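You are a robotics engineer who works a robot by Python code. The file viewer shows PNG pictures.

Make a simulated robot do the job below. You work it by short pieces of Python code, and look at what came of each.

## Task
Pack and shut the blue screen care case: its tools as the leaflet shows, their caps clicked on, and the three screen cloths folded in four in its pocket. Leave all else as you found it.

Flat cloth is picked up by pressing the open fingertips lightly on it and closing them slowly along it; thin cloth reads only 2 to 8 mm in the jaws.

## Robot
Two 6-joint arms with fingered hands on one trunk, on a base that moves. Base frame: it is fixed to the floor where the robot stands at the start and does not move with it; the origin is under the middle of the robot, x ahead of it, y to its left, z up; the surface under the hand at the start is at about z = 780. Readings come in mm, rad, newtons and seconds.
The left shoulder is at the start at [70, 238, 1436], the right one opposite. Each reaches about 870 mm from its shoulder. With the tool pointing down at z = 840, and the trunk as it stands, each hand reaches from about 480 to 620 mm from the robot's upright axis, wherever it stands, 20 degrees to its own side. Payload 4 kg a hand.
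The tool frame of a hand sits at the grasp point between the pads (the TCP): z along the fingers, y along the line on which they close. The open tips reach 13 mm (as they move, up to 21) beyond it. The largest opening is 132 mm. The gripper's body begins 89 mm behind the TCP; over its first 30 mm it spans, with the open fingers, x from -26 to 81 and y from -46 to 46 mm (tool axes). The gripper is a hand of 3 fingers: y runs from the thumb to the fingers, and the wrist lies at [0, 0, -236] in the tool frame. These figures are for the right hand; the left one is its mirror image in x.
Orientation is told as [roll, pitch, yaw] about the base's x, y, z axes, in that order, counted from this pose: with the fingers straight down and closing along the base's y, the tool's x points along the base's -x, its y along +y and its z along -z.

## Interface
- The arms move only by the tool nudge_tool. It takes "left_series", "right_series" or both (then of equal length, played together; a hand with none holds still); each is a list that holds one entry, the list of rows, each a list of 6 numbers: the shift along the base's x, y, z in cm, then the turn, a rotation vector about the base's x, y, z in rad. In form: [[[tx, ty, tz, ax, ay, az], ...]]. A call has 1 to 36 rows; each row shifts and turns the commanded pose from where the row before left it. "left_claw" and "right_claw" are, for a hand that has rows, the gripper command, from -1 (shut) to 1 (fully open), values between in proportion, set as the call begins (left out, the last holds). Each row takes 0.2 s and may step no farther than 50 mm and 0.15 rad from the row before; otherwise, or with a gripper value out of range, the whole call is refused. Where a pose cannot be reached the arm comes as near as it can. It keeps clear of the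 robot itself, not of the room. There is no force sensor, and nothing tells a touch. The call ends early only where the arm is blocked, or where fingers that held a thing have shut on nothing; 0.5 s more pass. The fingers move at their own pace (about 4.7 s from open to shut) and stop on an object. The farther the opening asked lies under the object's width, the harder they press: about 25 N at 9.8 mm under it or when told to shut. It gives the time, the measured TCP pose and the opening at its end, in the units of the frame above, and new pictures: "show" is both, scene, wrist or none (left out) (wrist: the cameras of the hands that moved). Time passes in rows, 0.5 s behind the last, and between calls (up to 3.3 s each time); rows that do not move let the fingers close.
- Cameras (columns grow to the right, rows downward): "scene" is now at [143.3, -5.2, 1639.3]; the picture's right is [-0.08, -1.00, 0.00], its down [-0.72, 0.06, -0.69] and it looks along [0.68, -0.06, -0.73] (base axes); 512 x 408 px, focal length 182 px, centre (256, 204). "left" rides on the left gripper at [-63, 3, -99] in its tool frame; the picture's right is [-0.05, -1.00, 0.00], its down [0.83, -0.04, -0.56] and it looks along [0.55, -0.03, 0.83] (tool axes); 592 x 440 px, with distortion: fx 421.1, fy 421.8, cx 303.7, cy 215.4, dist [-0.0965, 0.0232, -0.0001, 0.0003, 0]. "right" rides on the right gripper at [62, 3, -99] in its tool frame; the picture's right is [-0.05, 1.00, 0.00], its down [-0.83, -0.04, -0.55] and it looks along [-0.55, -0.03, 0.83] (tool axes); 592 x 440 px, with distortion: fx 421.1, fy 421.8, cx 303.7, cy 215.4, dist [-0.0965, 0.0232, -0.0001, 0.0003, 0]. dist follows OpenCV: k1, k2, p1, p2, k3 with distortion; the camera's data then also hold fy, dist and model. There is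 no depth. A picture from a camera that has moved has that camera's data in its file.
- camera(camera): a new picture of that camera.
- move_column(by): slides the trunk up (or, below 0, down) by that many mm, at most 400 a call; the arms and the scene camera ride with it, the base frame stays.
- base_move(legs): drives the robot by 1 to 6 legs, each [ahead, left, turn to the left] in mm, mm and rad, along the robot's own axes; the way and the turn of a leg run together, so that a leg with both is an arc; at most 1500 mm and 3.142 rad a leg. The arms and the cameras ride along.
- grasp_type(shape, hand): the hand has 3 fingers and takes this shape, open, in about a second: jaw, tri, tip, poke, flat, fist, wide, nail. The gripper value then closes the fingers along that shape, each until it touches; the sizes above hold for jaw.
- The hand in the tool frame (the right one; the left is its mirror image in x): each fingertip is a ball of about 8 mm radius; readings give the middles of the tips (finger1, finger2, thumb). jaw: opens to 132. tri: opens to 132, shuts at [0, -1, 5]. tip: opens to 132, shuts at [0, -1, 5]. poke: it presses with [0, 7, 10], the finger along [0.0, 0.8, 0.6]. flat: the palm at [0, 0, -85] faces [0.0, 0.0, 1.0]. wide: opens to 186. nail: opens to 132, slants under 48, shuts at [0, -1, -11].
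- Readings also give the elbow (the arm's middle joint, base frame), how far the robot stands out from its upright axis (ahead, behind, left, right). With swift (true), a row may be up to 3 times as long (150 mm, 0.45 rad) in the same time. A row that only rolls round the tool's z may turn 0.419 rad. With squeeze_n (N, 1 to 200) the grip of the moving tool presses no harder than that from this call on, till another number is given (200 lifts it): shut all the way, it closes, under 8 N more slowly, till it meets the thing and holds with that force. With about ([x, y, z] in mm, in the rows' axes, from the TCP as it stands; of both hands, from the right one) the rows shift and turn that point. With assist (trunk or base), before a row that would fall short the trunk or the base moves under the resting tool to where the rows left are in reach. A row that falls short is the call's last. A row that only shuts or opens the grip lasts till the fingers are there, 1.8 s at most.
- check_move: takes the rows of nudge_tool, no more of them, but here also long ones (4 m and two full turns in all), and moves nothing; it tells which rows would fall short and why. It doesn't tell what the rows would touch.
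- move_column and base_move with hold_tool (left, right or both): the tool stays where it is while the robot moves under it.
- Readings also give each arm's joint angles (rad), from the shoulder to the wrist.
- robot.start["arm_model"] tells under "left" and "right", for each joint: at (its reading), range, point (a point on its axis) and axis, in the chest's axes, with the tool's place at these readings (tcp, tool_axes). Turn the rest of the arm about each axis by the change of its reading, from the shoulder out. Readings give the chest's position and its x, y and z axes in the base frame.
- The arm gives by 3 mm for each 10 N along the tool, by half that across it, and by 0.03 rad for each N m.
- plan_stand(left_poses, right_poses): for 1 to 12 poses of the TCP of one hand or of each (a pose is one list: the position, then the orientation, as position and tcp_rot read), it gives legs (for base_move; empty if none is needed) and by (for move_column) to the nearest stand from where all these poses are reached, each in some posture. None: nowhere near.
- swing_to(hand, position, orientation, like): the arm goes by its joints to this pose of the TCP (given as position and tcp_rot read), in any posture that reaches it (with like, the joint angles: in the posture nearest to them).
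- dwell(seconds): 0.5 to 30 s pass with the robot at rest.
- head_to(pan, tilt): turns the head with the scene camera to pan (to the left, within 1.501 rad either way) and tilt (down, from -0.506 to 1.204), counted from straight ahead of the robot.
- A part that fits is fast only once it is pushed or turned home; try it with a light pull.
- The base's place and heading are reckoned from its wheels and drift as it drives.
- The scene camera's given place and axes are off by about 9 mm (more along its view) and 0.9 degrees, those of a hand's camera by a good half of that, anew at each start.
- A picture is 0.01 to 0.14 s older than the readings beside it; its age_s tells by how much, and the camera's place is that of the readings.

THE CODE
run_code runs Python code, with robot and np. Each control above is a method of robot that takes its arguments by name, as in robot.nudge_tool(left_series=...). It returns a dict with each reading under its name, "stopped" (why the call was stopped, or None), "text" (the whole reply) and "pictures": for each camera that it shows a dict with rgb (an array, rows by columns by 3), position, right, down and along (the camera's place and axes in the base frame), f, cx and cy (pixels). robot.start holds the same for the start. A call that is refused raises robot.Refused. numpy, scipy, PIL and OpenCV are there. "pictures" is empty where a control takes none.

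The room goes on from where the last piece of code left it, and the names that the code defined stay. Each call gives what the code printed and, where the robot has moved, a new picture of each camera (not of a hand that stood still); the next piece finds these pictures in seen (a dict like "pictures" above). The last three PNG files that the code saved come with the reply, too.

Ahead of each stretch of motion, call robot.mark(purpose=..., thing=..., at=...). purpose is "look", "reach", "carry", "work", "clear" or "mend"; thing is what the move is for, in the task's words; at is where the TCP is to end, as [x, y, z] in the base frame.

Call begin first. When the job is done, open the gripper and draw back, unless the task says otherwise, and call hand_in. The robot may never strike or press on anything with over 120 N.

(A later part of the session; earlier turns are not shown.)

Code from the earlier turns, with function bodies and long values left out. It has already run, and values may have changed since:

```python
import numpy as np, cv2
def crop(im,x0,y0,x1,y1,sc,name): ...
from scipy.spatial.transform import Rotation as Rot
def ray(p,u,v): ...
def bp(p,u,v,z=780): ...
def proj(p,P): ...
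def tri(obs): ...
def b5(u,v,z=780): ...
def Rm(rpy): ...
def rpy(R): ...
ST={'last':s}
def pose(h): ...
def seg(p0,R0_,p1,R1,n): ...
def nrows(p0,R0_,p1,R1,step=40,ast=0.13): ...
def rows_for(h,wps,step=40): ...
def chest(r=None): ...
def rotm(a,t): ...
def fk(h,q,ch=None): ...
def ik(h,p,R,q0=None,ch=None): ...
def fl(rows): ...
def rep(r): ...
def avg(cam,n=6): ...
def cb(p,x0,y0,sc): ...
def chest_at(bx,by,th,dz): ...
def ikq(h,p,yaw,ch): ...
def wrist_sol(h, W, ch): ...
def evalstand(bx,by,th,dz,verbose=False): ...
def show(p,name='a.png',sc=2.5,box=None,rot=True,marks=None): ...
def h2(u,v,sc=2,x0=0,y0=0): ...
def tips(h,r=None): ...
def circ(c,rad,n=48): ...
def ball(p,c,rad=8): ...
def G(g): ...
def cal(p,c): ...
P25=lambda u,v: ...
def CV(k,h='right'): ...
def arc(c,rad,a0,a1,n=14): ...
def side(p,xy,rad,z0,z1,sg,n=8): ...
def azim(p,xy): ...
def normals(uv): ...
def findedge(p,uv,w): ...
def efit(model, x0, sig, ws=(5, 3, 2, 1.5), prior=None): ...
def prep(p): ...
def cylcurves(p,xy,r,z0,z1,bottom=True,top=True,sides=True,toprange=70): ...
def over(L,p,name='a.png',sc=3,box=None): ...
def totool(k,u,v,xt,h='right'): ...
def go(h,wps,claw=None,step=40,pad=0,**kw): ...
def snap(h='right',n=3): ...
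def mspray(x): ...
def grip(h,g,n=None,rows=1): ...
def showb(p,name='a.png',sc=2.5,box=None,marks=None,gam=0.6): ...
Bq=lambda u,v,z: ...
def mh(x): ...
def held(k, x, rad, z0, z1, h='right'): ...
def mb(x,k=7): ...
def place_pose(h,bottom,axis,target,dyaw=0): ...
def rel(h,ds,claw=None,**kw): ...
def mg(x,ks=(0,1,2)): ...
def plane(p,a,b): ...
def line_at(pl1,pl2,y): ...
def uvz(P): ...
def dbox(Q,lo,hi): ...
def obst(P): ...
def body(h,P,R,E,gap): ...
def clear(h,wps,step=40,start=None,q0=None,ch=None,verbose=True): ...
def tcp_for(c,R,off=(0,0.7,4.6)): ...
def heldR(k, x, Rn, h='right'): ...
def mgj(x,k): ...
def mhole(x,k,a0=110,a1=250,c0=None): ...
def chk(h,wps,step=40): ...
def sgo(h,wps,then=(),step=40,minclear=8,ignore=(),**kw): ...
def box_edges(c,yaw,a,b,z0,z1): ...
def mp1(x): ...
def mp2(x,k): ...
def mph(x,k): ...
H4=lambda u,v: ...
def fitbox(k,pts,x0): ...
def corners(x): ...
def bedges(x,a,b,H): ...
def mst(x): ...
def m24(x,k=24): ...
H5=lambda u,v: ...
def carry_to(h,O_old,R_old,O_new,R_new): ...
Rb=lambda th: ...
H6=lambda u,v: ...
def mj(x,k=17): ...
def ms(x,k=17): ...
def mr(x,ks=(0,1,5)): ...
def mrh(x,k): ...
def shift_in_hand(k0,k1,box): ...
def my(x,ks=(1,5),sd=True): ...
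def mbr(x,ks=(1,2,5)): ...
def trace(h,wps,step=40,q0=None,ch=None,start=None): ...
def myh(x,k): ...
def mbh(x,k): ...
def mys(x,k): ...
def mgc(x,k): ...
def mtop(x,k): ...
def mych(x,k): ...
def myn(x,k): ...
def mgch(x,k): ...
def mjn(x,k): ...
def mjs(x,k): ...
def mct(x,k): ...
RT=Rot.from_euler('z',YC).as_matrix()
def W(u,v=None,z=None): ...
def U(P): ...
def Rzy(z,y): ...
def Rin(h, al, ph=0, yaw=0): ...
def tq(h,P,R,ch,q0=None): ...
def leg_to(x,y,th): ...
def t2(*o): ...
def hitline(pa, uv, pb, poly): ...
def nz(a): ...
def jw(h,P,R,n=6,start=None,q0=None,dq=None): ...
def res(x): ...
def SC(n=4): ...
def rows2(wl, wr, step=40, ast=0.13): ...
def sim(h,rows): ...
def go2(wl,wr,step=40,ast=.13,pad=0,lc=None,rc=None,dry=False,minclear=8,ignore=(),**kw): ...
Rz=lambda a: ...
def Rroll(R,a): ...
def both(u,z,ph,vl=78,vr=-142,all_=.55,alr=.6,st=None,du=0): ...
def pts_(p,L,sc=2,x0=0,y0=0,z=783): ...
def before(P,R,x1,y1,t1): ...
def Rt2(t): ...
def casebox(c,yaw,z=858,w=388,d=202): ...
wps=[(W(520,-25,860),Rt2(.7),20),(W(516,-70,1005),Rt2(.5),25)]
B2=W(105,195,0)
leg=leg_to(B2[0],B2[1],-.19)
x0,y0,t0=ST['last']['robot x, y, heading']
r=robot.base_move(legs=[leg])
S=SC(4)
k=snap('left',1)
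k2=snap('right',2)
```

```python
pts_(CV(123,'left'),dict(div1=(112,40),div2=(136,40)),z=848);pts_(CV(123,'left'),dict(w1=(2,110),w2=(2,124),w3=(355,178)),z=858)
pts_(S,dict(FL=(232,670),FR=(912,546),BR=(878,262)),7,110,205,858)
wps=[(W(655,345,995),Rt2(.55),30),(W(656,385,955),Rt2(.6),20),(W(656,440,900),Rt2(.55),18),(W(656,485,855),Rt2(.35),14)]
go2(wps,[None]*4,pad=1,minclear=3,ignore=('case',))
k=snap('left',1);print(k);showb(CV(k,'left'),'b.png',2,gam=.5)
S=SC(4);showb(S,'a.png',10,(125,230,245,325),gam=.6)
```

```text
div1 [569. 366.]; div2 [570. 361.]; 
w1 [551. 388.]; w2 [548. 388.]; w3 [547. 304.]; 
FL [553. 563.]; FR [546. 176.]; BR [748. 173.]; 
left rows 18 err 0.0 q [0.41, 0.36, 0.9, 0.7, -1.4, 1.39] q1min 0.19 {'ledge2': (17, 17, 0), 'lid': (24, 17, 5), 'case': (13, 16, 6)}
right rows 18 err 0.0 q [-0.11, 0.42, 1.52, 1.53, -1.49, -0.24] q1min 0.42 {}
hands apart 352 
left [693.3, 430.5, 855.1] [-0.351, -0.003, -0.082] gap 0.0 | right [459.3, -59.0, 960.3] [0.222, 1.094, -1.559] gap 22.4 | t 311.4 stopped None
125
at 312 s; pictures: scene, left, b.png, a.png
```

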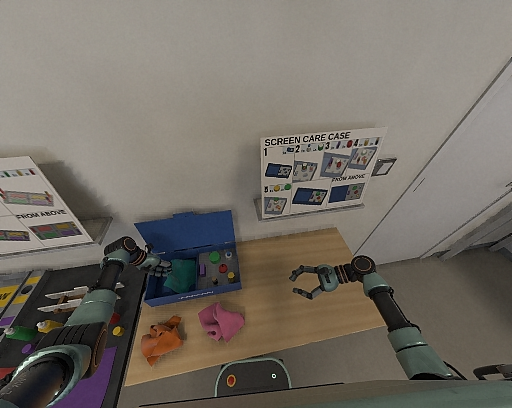

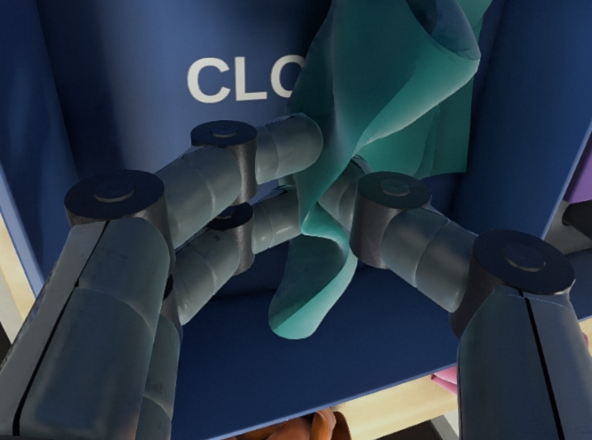

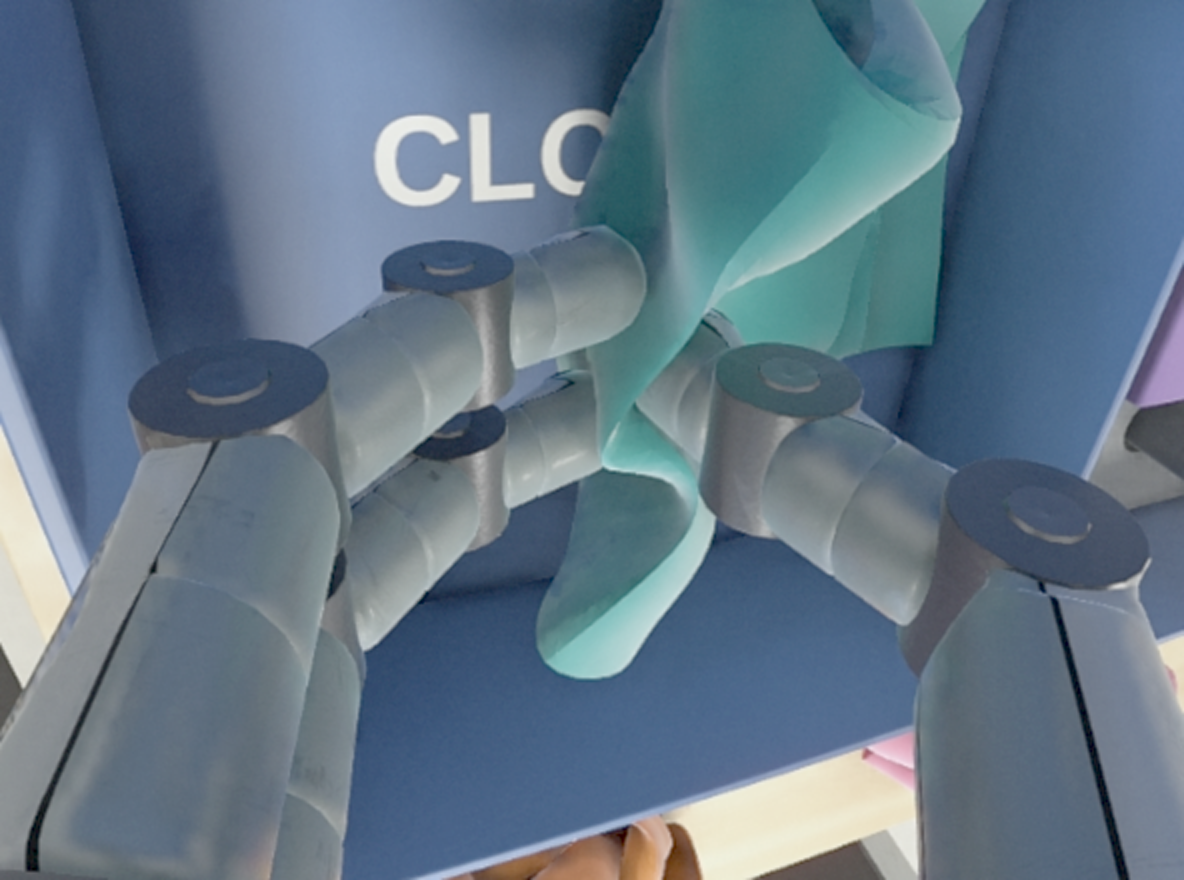

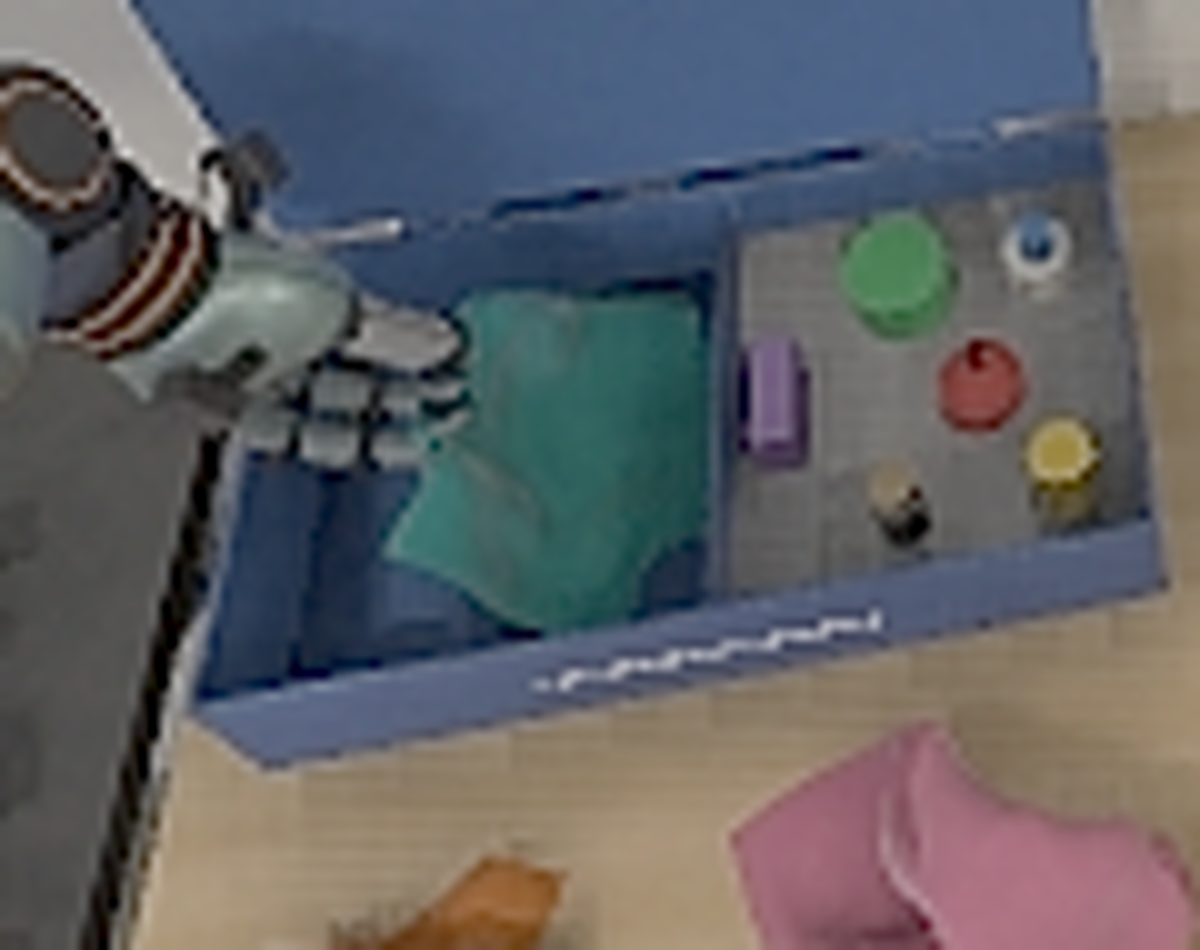

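```python
pl=CV(125,'left');P,R=pose('left')
pts_(pl,dict(lw1=(2,335),lw2=(85,580)),z=858);pts_(pl,dict(f1=(80,2),f2=(150,335)),z=784)
def toolpt(p,u,v,x,P,R):
    o,d=ray(p,*h2(u,v,2,0,0));o=(o-P)@R;d=d@R;return (o+d*(x-o[0])/d[0]).round(1)
for uv in[(230,383),(130,400),(448,266),(385,270)]: print(toolpt(pl,*uv,-21.5,P,R))
for uv in[(1050,515),(1150,545)]: print(toolpt(pl,*uv,-10.5,P,R))
```

```text
lw1 [676. 557.]; lw2 [641. 558.]; 
f1 [700. 554.]; f2 [639. 556.]; 
[-21.5  36.8 -38.3]
[-21.5  44.5 -41.7]
[-21.5  21.3 -10.2]
[-21.5  28.4 -12. ]
[-10.5 -42.1 -39.4]
[-10.5 -50.6 -43.7]
at 312 s; pictures: none, as the robot has not moved
```

```python
wps=[(W(656,497,835),Rt2(.15),12),(W(656,499,812),Rt2(.03),12)]
go2(wps,[None]*2,minclear=3,ignore=('case',))
robot.mark(purpose='clear',thing='teal screen cloth',at=[float(a) for a in W(650,505,880)])
wps=[(W(656,499,815),None,1),(W(656,501,845),Rt2(.05),10),(W(652,505,885),Rt2(.1),20)]
go2(wps,[None]*3,minclear=3,ignore=('case',),lc=G(20),pad=1)
k=snap('left',2);print(k);showb(CV(k,'left'),'b.png',2,gam=.5)
S=SC(4);showb(S,'a.png',10,(125,230,245,325),gam=.6)
```

```text
left rows 4 err 0.0 q [0.42, 0.24, 0.84, 0.26, -1.29, 1.51] q1min 0.24 {'lid': (20, 3, 5), 'case': (-10, 3, 6)}
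right rows 4 err 0.0 q [-0.11, 0.42, 1.52, 1.54, -1.48, -0.24] q1min 0.42 {}
hands apart 496 
left [694.2, 443.9, 812.4] [-0.03, 0.0, -0.082] gap 0.0 | right [459.3, -59.4, 960.2] [0.222, 1.094, -1.559] gap 22.4 | t 312.8 stopped None
left rows 11 err 0.0 q [0.33, 0.34, 1.18, 0.42, -1.53, 1.56] q1min 0.24 {'lid': (21, 2, 5), 'case': (-8, 0, 6)}
right rows 11 err 0.0 q [-0.11, 0.42, 1.52, 1.54, -1.48, -0.24] q1min 0.42 {}
hands apart 496 
left [690.1, 451.3, 885.0] [-0.094, 0.002, -0.082] gap 19.5 | right [459.4, -59.1, 960.2] [0.222, 1.094, -1.559] gap 22.4 | t 315.9 stopped None
126
at 316 s; pictures: scene, left, b.png, a.png
```

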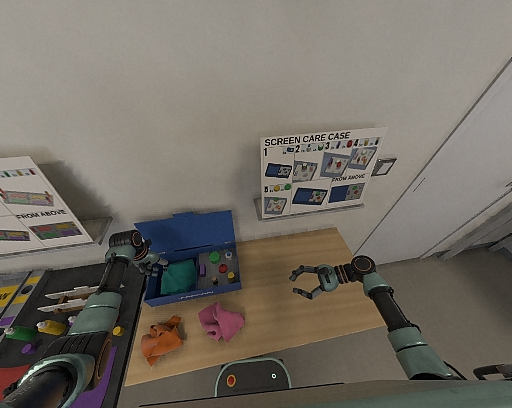

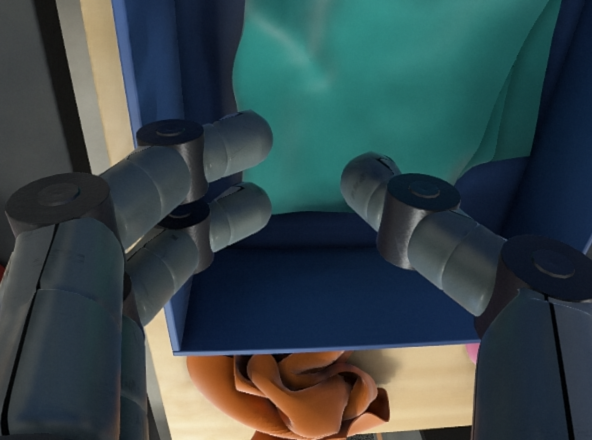

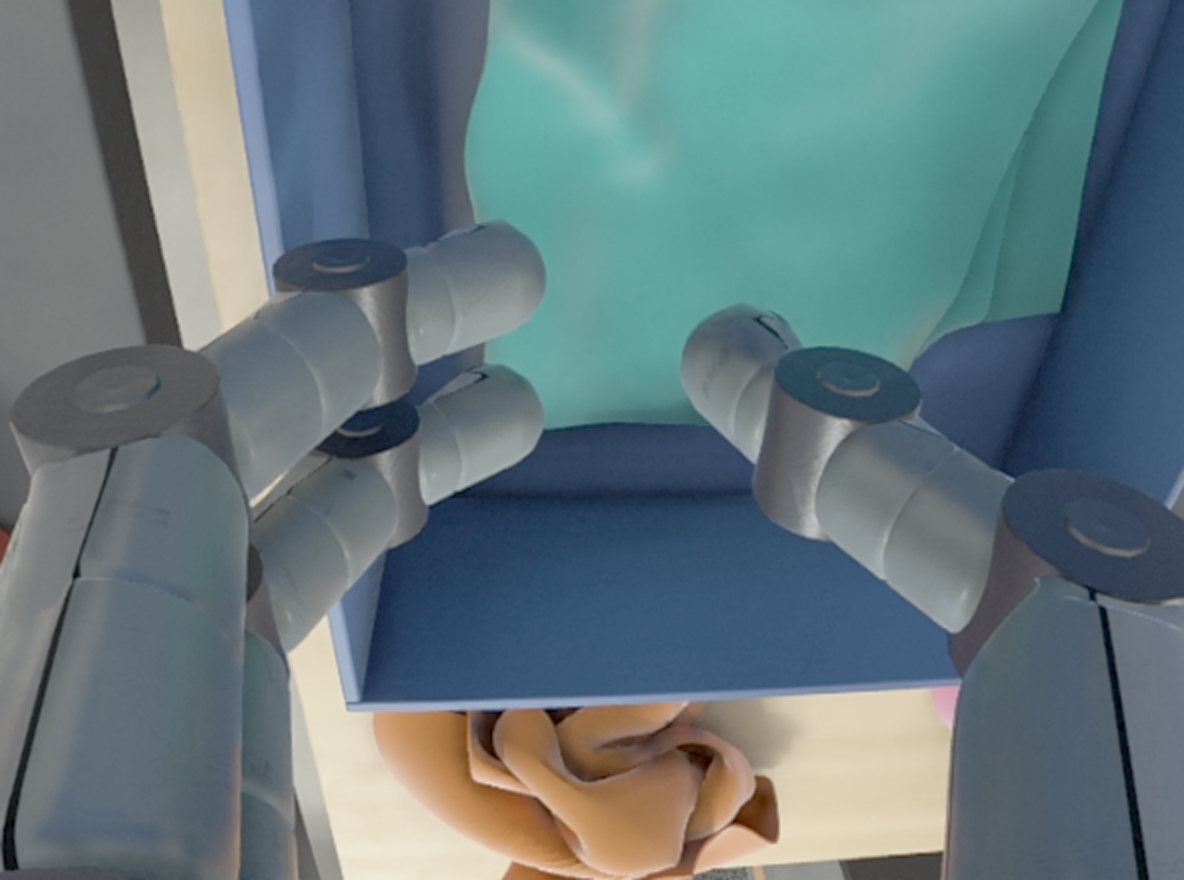

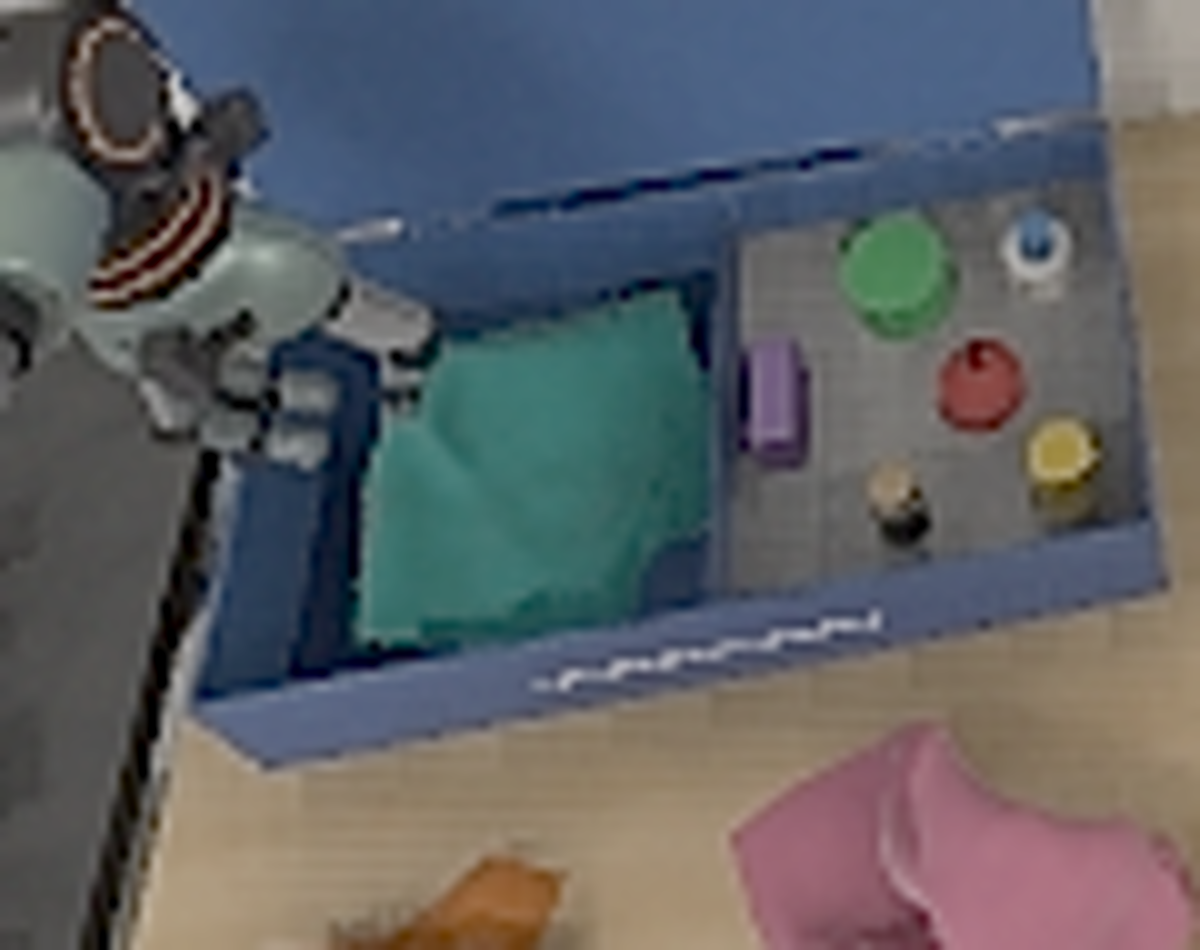

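```python
pl=CV(126,'left')
pts_(pl,dict(low=(1062,313),lowfar=(1121,2),second=(988,322),cross=(915,358),tail=(1110,5),near1=(545,430),near2=(700,424),fold=(465,160),fold2=(490,2)),z=788)
pts_(S,dict(far=(680,290),M1=(432,345),M2=(358,640),top=(632,612),low=(712,540)),10,125,230,788)
showb(pl,'a.png',5,(400,0,592,220),gam=.5)
```

```text
low [617. 365.]; lowfar [698. 378.]; second [614. 387.]; cross [602. 407.]; tail [697. 381.]; near1 [579. 512.]; near2 [580. 467.]; fold [655. 531.]; fold2 [690. 524.]; 
far [739. 396.]; M1 [732. 515.]; M2 [595. 528.]; top [583. 410.]; low [609. 376.];
at 316 s; pictures: a.png
```

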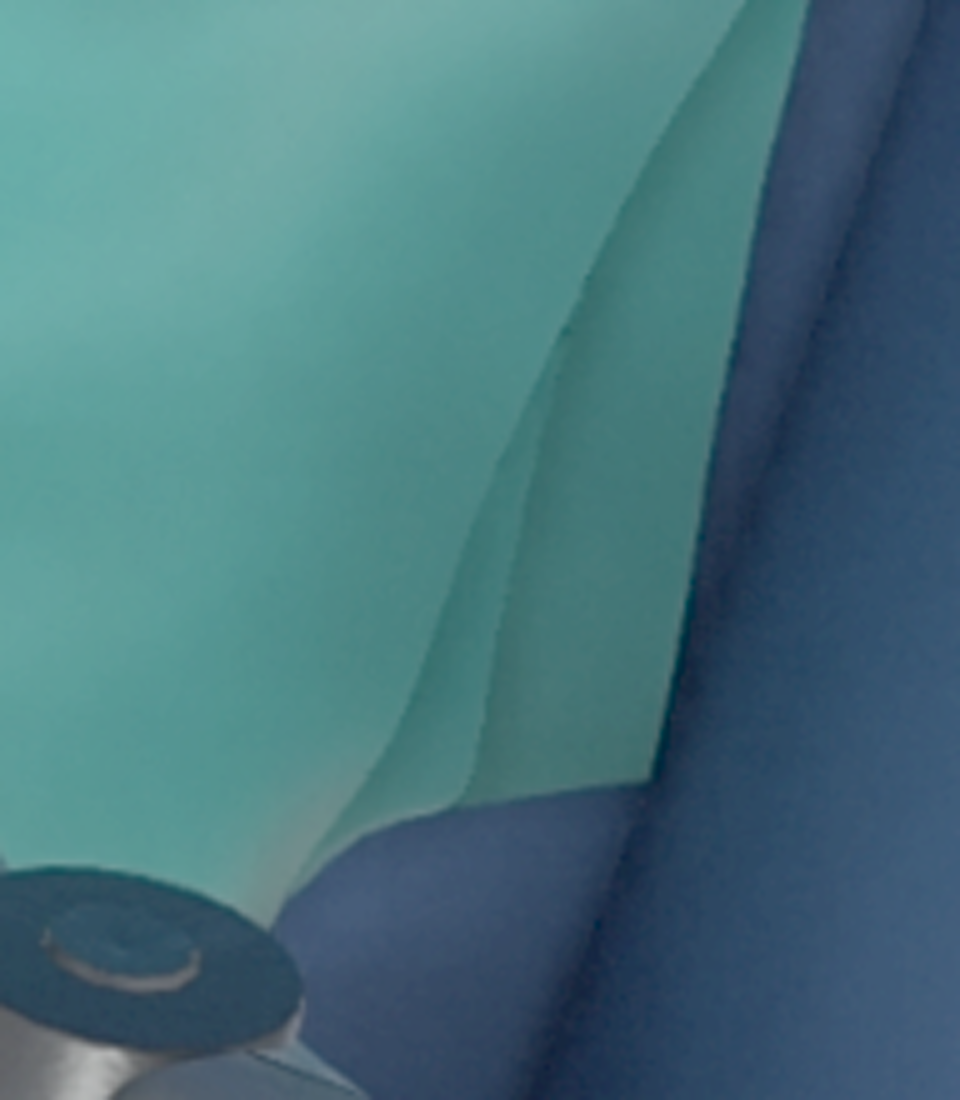

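```python
robot.mark(purpose='mend',thing='teal screen cloth',at=[float(a) for a in W(588,438,798)])
go2([(W(592,445,850),Rt2(.1),35)],[None],minclear=3,ignore=('case',),lc=G(24),pad=1)
k=snap('left',3);print(k);showb(CV(k,'left'),'b.png',2,gam=.5)
S=SC(6);showb(S,'a.png',14,(150,250,215,305),gam=.6)
```

```text
left rows 4 err 0.0 q [0.13, 0.22, 1.38, 0.32, -1.51, 1.64] q1min 0.22 {'case': (24, 2, 6)}
right rows 4 err 0.0 q [-0.11, 0.42, 1.52, 1.54, -1.48, -0.24] q1min 0.42 {}
hands apart 454 
left [626.6, 395.0, 849.2] [-0.105, -0.002, -0.082] gap 23.0 | right [459.6, -59.2, 960.1] [0.222, 1.094, -1.559] gap 22.4 | t 317.2 stopped None
127
at 317 s; pictures: scene, left, b.png, a.png
```

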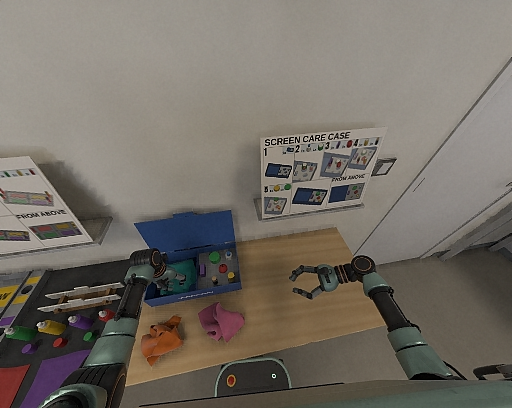

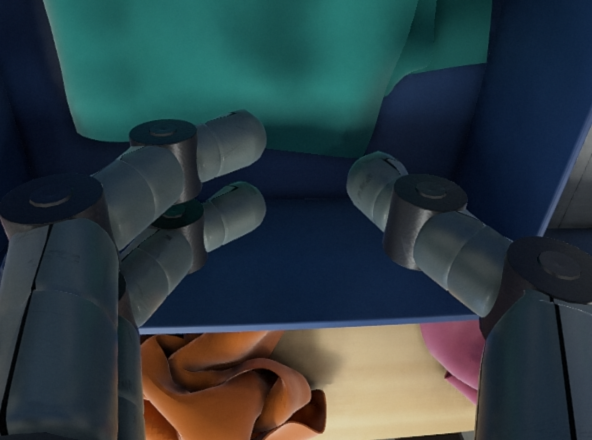

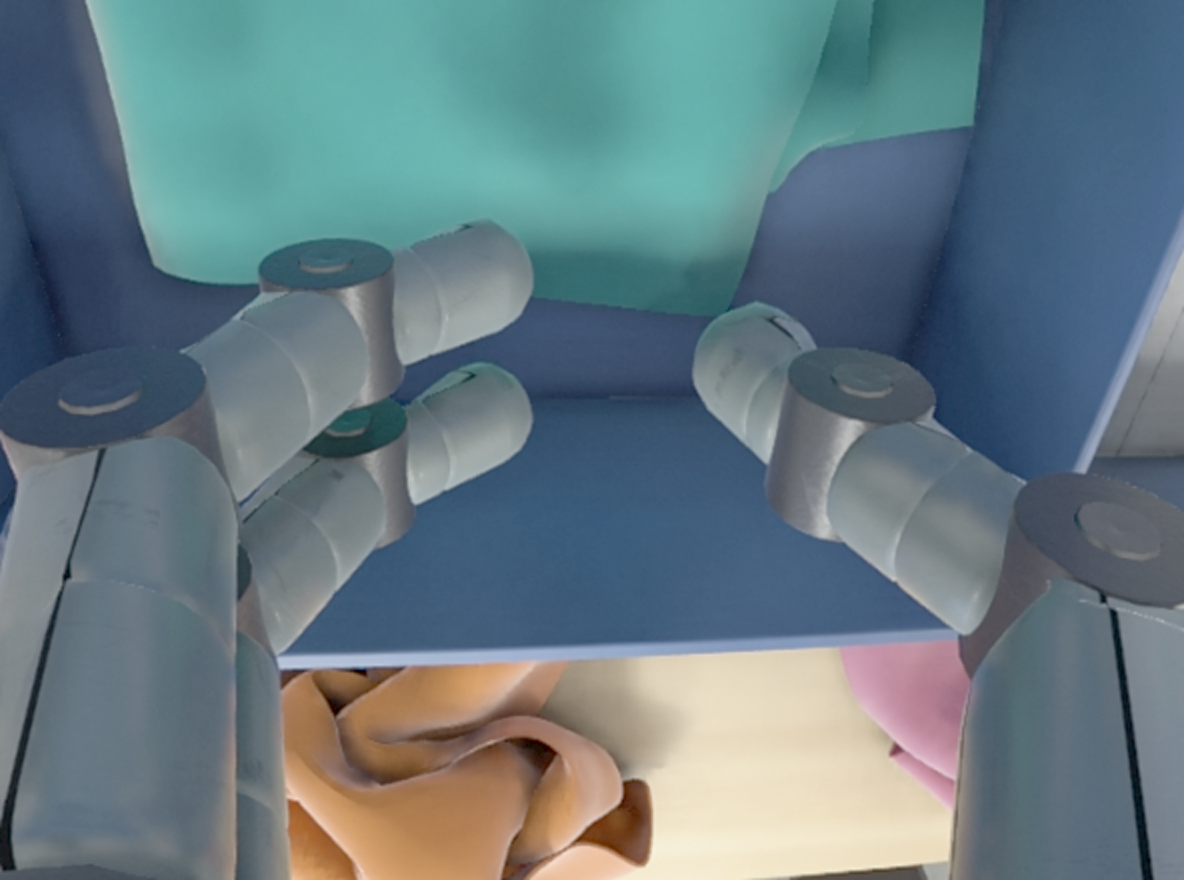

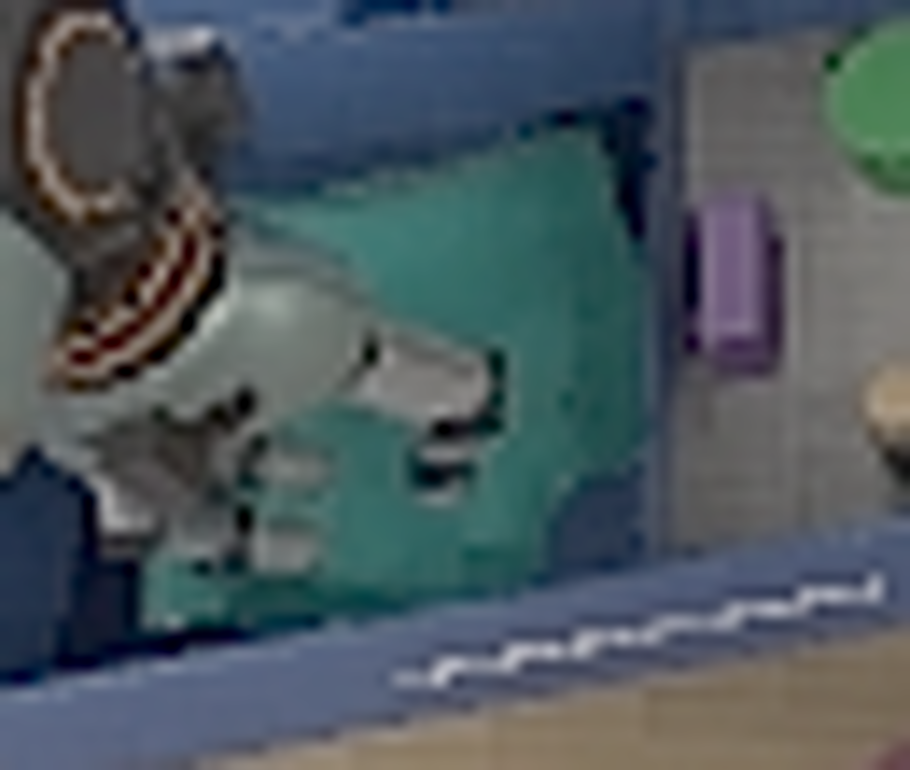

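```python
a=CV(126,'left');b=CV(127,'left')
for u1,u2 in[((1062,313),(974,127)),((992,321),(862,138)),((915,360),(772,193))]:
    X,e=tri([(a,*h2(*u1,2,0,0)),(b,*h2(*u2,2,0,0))]);print(U(X).round(1),e)
pts_(b,dict(top=(727,316),e=(535,298),M2=(155,267),floorfront=(650,397),floorcorner=(905,365)),z=786)
showb(b,'b.png',6,(330,30,510,180),gam=.45)
```

```text
[616.3 364.7 787.5] [0.1, 0.1]
[614.6 389.1 790.8] [1.1, 1.1]
[600.8 405.5 786.7] [0.4, 0.4]
top [573. 411.]; e [577. 453.]; M2 [585. 531.]; floorfront [552. 427.]; floorcorner [560. 366.];
at 317 s; pictures: b.png
```

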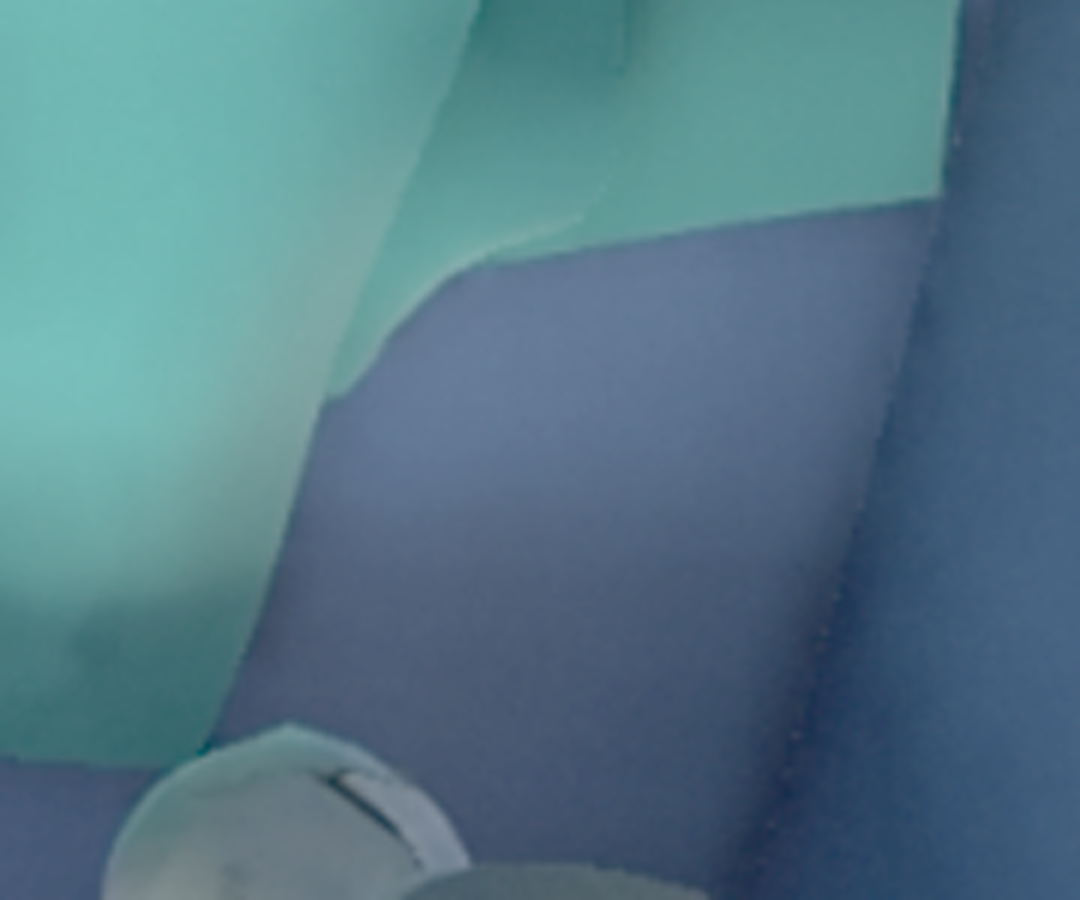

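```python
go2([(W(587,440,810),Rt2(0),20),(W(587,440,797.5),Rt2(0),6)],[None,None],minclear=-20,pad=1)
print(U(pose('left')[0]),ST['last']['left_fingertips'])
rel('left',[[0,0,0]]*8,claw=-1,squeeze_n=7)
print(U(pose('left')[0]),ST['last']['left_fingertips'])
k=snap('left',2);print(k);showb(CV(k,'left'),'b.png',2,gam=.5)
```

```text
left rows 6 err 0.0 q [0.16, 0.13, 1.2, 0.13, -1.36, 1.64] q1min 0.13 {'case': (-22, 5, 6)}
right rows 6 err 0.0 q [-0.11, 0.42, 1.52, 1.53, -1.49, -0.24] q1min 0.42 {}
hands apart 443 
Traceback (most recent call last):
  File "code167", line 2, in <module>
    go2([(W(587,440,810),Rt2(0),20),(W(587,440,797.5),Rt2(0),6)],[None,None],minclear=-20,pad=1)
    ~~~^^^^^^^^^^^^^^^^^^^^^^^^^^^^^^^^^^^^^^^^^^^^^^^^^^^^^^^^^^^^^^^^^^^^^^^^^^^^^^^^^^^^^^^^^
  File "code123", line 37, in go2
    if not ok or bad or dm<5: raise RuntimeError('NOT MOVED '+str(bad))
                              ^^^^^^^^^^^^^^^^^^^^^^^^^^^^^^^^^^^^^^^^^
RuntimeError: NOT MOVED {'leftcase': (-22, 5, 6)}
at 317 s; pictures: scene
```

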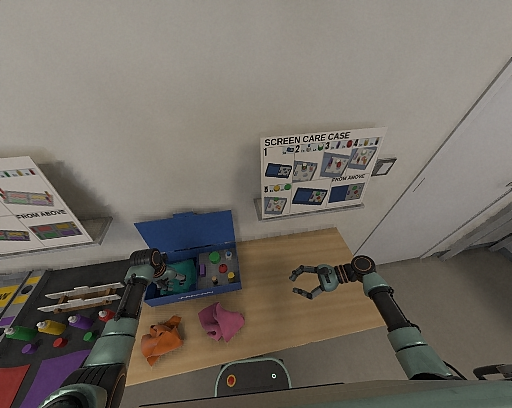

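```python
go2([(W(587,440,810),Rt2(0),20),(W(587,440,797.5),Rt2(0),6)],[None,None],ignore=('case',),pad=1)
print(U(pose('left')[0]),ST['last']['left_fingertips'])
rel('left',[[0,0,0]]*8,claw=-1,squeeze_n=7)
print(U(pose('left')[0]),ST['last']['left_fingertips'])
k=snap('left',2);print(k);showb(CV(k,'left'),'b.png',2,gam=.5)
```

```text
left rows 6 err 0.0 q [0.16, 0.13, 1.2, 0.13, -1.36, 1.64] q1min 0.13 {'case': (-22, 5, 6)}
right rows 6 err 0.0 q [-0.11, 0.42, 1.52, 1.53, -1.49, -0.24] q1min 0.42 {}
hands apart 443 
left [620.3, 391.7, 800.2] [0.007, -0.002, -0.077] gap 23.4 | right [458.8, -59.5, 960.3] [0.223, 1.094, -1.557] gap 22.4 | t 318.6 stopped None
[586.6 440.6 800.2] [[-12.0, 18.8, 5.3], [11.7, 20.0, 4.9], [-0.3, -21.1, 4.4]]
left [620.3, 391.7, 799.6] [0.007, 0.0, -0.077] gap 0.0 | right [459.0, -59.4, 960.4] [0.222, 1.094, -1.557] gap 22.4 | t 321.6 stopped None
[586.6 440.6 799.6] [[-11.8, 14.3, 3.7], [11.8, 3.0, 5.0], [-0.1, -0.1, 2.1]]
128
at 322 s; pictures: scene, left, b.png
```

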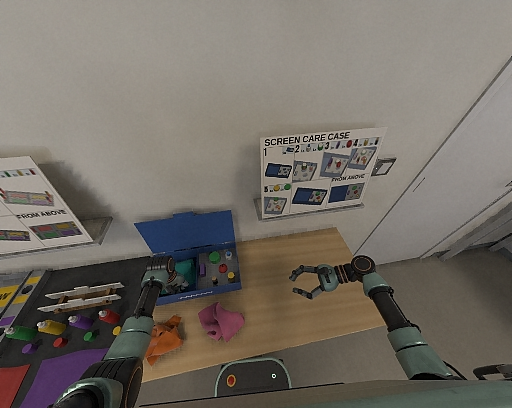

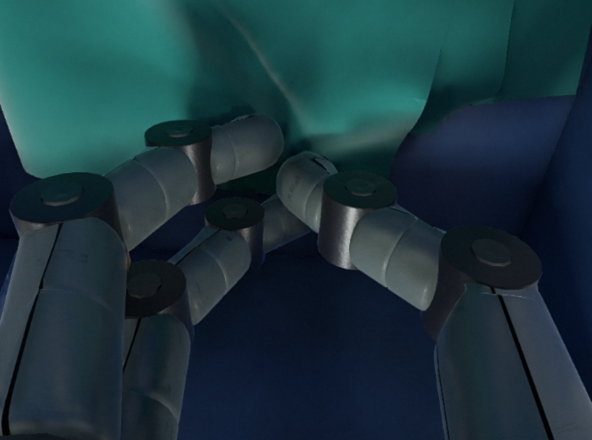

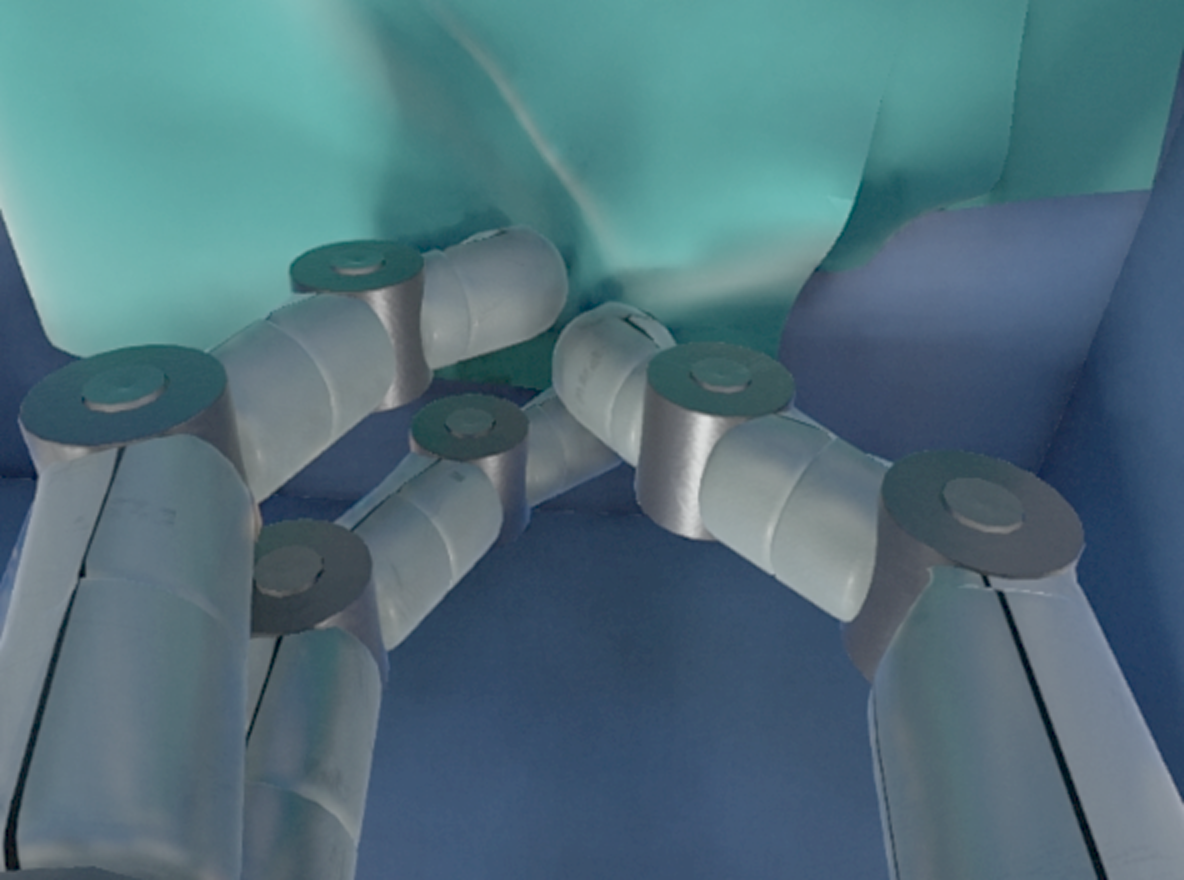

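```python
def fing(h,P,R,gap=0):
    g=gap/2;L=[]
    for x in(-12,12):
        pts=[(x,5+g,5),(x,21+g*.85,-10.5),(x,38+g*.6,-39),(x,36,-85)]
        for a,b in zip(pts[:-1],pts[1:]): L+=[np.array(a)+(np.array(b)-a)*t for t in(0,.33,.66)]
    pts=[(0,-6-g,4),(0,-22-g*.85,-11),(0,-41-g*.6,-40),(0,-36,-85)]
    for a,b in zip(pts[:-1],pts[1:]): L+=[np.array(a)+(np.array(b)-a)*t for t in(0,.33,.66)]
    rad=np.array(([8,8.5,9,11,10,10,12,11,11]*2)+[9,9.5,10,12,11,11,13,12,12])
    return P+np.array(L)@R.T,rad
PK=dict(u0=552.5,u1=747,v0=366.5,v1=557)
def pocket_clear(P,R,gap=0):
    C,rad=fing('left',P,R,gap);Q=U(C)
    D=dict(front=dbox(Q,[PK['u0']-4,170,780],[PK['u0'],562,858]),back=dbox(Q,[PK['u1'],170,780],[PK['u1']+4,562,860]),div=dbox(Q,[550,PK['v0']-4,780],[750,PK['v0'],848]),left=dbox(Q,[550,PK['v1'],780],[750,PK['v1']+4,858]))
    return {n:round(float((d-rad).min()),1) for n,d in D.items()}
P,R=pose('left');tp=np.array(ST['last']['left_fingertips'])
def Rd(t,ph,yaw): return RT@Rz(yaw)@Rot.from_euler('y',-ph).as_matrix()@RT.T@Rt2(t)
for t,ph,yaw in[(.5,-.15,-.3),(.55,-.2,-.2),(.6,-.15,-.3),(.5,-.25,0)]:
    R1=Rd(t,ph,yaw);f1=np.array([-12,5,5.])
    print(t,ph,yaw,[pocket_clear(W(*c)-R1@f1,R1) for c in[(587,423,793.5),(606,400,795)]],tq('left',W(587,423,793.5)-R1@f1,R1,chest(),ST['last']['left_joint angles']),(R1@[24,0,0])[2].round(1))
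```

```text
0.5 -0.15 -0.3 [{'front': 3.8, 'back': 123.1, 'div': 27.2, 'left': 57.6}, {'front': 22.8, 'back': 104.1, 'div': 6.0, 'left': 80.6}] ([0.46, 0.25, 0.63, 0.65, -1.47, 1.08], np.float64(0.0)) 3.6
0.55 -0.2 -0.2 [{'front': 3.4, 'back': 126.8, 'div': 29.0, 'left': 55.6}, {'front': 22.4, 'back': 107.8, 'div': 7.8, 'left': 78.6}] ([0.52, 0.27, 0.49, 0.72, -1.45, 1.12], np.float64(0.0)) 4.8
0.6 -0.15 -0.3 [{'front': 3.8, 'back': 122.7, 'div': 33.3, 'left': 52.8}, {'front': 22.8, 'back': 103.7, 'div': 11.1, 'left': 75.8}] ([0.63, 0.27, 0.26, 0.73, -1.39, 0.92], np.float64(0.0)) 3.6
0.5 -0.25 0 [{'front': 1.7, 'back': 136.6, 'div': 25.6, 'left': 59.5}, {'front': 20.7, 'back': 117.6, 'div': 4.6, 'left': 82.5}] ([0.41, 0.27, 0.68, 0.75, -1.45, 1.38], np.float64(0.0)) 5.9
at 322 s; pictures: none, as the robot has not moved
```

```python
R1=Rd(.52,-.1,-.3);f1=np.array([-12,7,5.])
go2([(P+[0,0,12],None,12),(W(591,424,806)-R1@f1,R1,20)],[None,None],ignore=('case',),pad=1)
print(U(tips('left')).round(1),ST['last']['left_fingertips'])
k=snap('left',2);print(k);showb(CV(k,'left'),'b.png',2,gam=.5,marks=[[W(573,411,786)],[W(616,365,787)],[W(590,423,786)]])
```

```text
left rows 7 err 0.0 q [0.39, 0.28, 0.76, 0.72, -1.5, 1.1] q1min 0.13 {'case': (-40, 6, 7)}
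right rows 7 err 0.0 q [-0.11, 0.42, 1.52, 1.53, -1.49, -0.24] q1min 0.42 {}
hands apart 444 
left [611.6, 375.0, 813.8] [-0.529, 0.101, -0.386] gap 1.0 | right [458.8, -59.1, 960.5] [0.223, 1.094, -1.557] gap 22.4 | t 323.5 stopped None
[[592.  430.1 801.5]
 [567.5 427.  809.2]
 [577.9 419.8 813.4]] [[-11.3, 14.6, 4.5], [11.8, 3.0, 5.0], [0.2, -3.0, 2.2]]
129
at 323 s; pictures: scene, left, b.png
```

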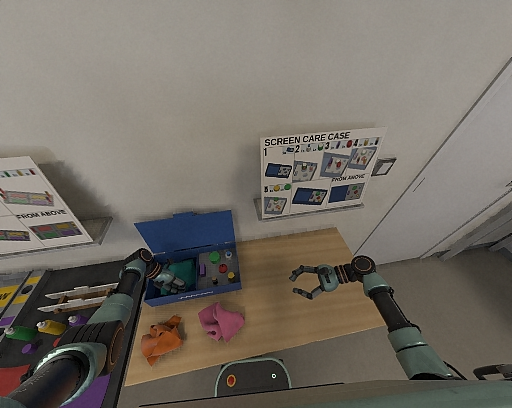

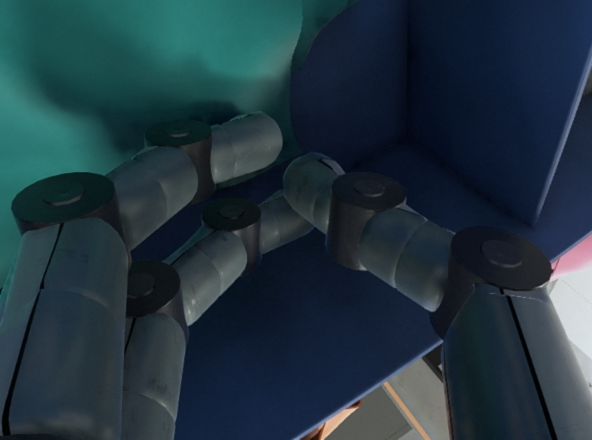

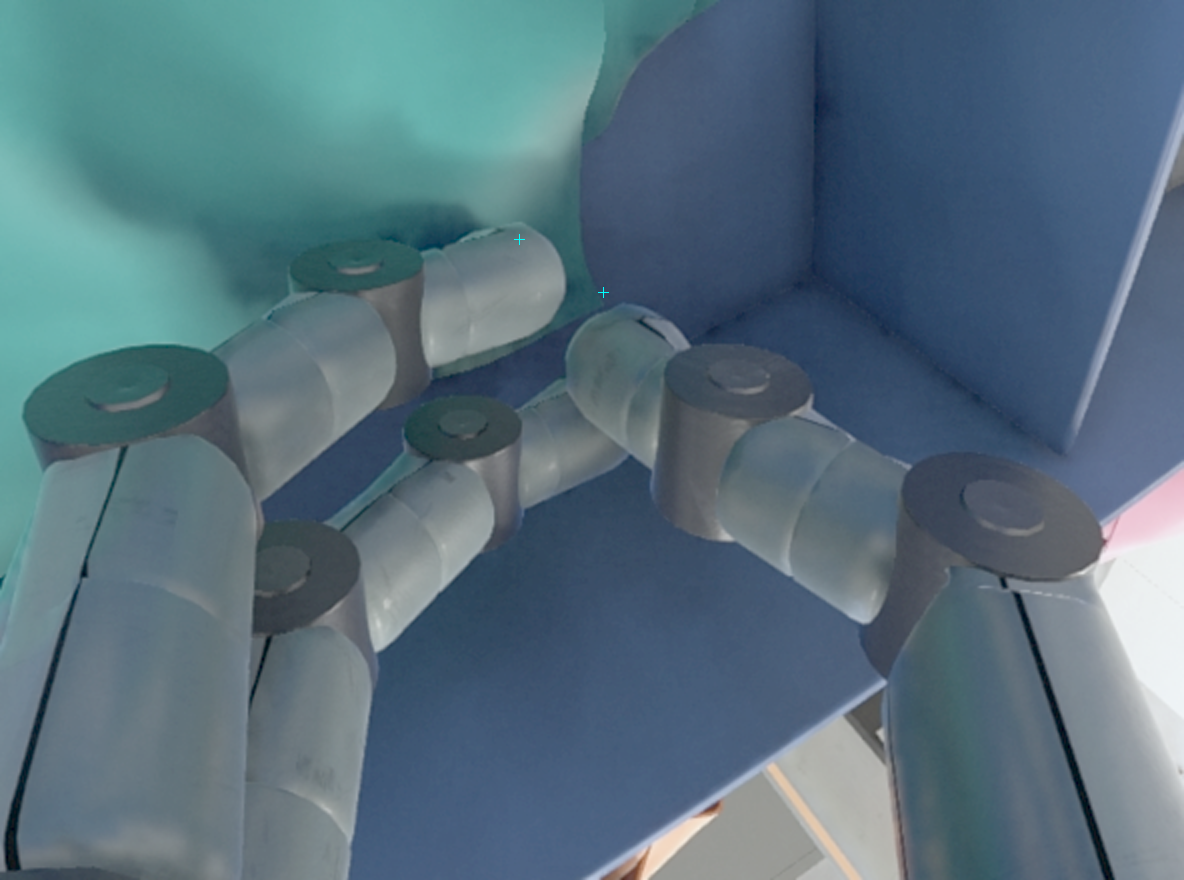

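```python
f1=np.array([-11.3,14.6,4.5])
Ra=Rd(.55,-.08,-.3);Rb=Rd(.68,0,-.25)
Pa=W(589,421,792.6)-Ra@f1;Pb=W(606,397,793.6)-Rb@f1
print(pocket_clear(Pa,Ra),pocket_clear(Pb,Rb),tq('left',Pb,Rb,chest(),ST['last']['left_joint angles']))
go2([(Pa+[0,0,4],Ra,12),(Pa,Ra,4)],[None,None],ignore=('case','table'),pad=1)
print(U(tips('left')).round(1),(pose('left')[0]-Pa).round(1))
```

```text
{'front': 4.2, 'back': 125.4, 'div': 22.4, 'left': 64.5} {'front': 21.0, 'back': 113.6, 'div': 3.2, 'left': 81.6} ([0.48, 0.26, 0.51, 0.9, -1.38, 0.93], np.float64(0.0))
left rows 3 err 0.0 q [0.4, 0.26, 0.71, 0.74, -1.46, 1.06] q1min 0.26 {'case': (-51, 1, 7), 'table': (27, 2, 7)}
right rows 3 err 0.0 q [-0.11, 0.42, 1.52, 1.54, -1.49, -0.24] q1min 0.42 {}
hands apart 455 
left [608.1, 366.5, 804.1] [-0.548, 0.078, -0.377] gap 0.0 | right [459.4, -59.2, 960.3] [0.222, 1.094, -1.559] gap 22.4 | t 324.6 stopped None
[[589.7 420.3 792.9]
 [564.8 418.  799.2]
 [575.4 413.6 802.3]] [ 0.3  0.1 -0.8]
at 325 s; pictures: scene, left
```

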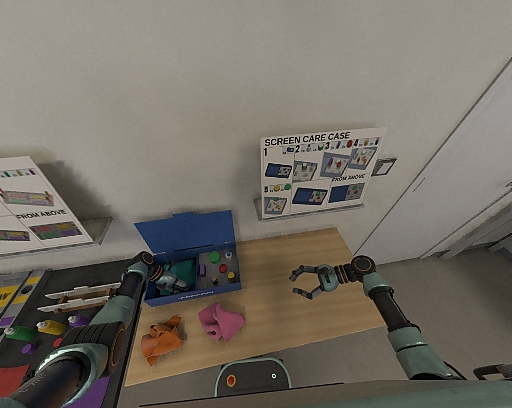

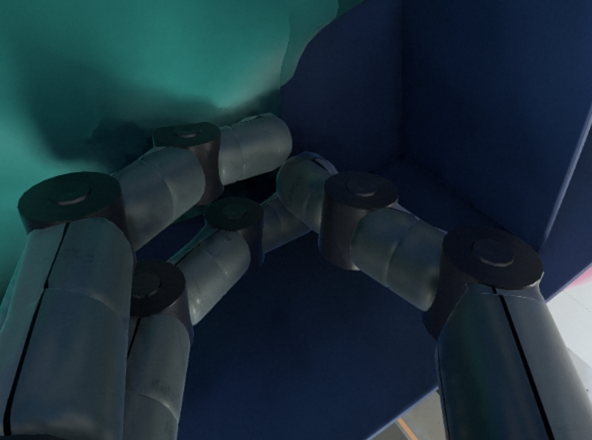

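```python
f1=np.array(ST['last']['left_fingertips'][0]);print(f1)
P,R=pose('left');Pb=W(606,398,792.6)-Rb@f1
go2([(P+[0,0,-1.3],None,4),(Pb,Rb,5)],[None,None],ignore=('case','table'),pad=1)
print(U(tips('left')).round(1),(pose('left')[0]-Pb).round(1))
k=snap('left',2);print(k);showb(CV(k,'left'),'b.png',2,gam=.5,marks=[[W(573,411,786)],[W(616,365,787)],[W(590,388,786)]])
```

```text
[-11.8  13.4   3.9]
left rows 8 err 0.0 q [0.49, 0.27, 0.49, 0.91, -1.37, 0.92] q1min 0.26 {'case': (-51, 0, 6), 'table': (17, 6, 6)}
right rows 8 err 0.0 q [-0.11, 0.42, 1.52, 1.54, -1.48, -0.24] q1min 0.42 {}
hands apart 447 
left [622.6, 344.6, 804.7] [-0.676, 0.0, -0.33] gap 0.0 | right [459.1, -59.0, 960.5] [0.223, 1.094, -1.557] gap 22.4 | t 326.6 stopped None
[[605.5 397.  795.1]
 [580.5 394.4 798.6]
 [591.8 392.7 803. ]] [0.1 0.6 0.6]
130
at 327 s; pictures: scene, left, b.png
```

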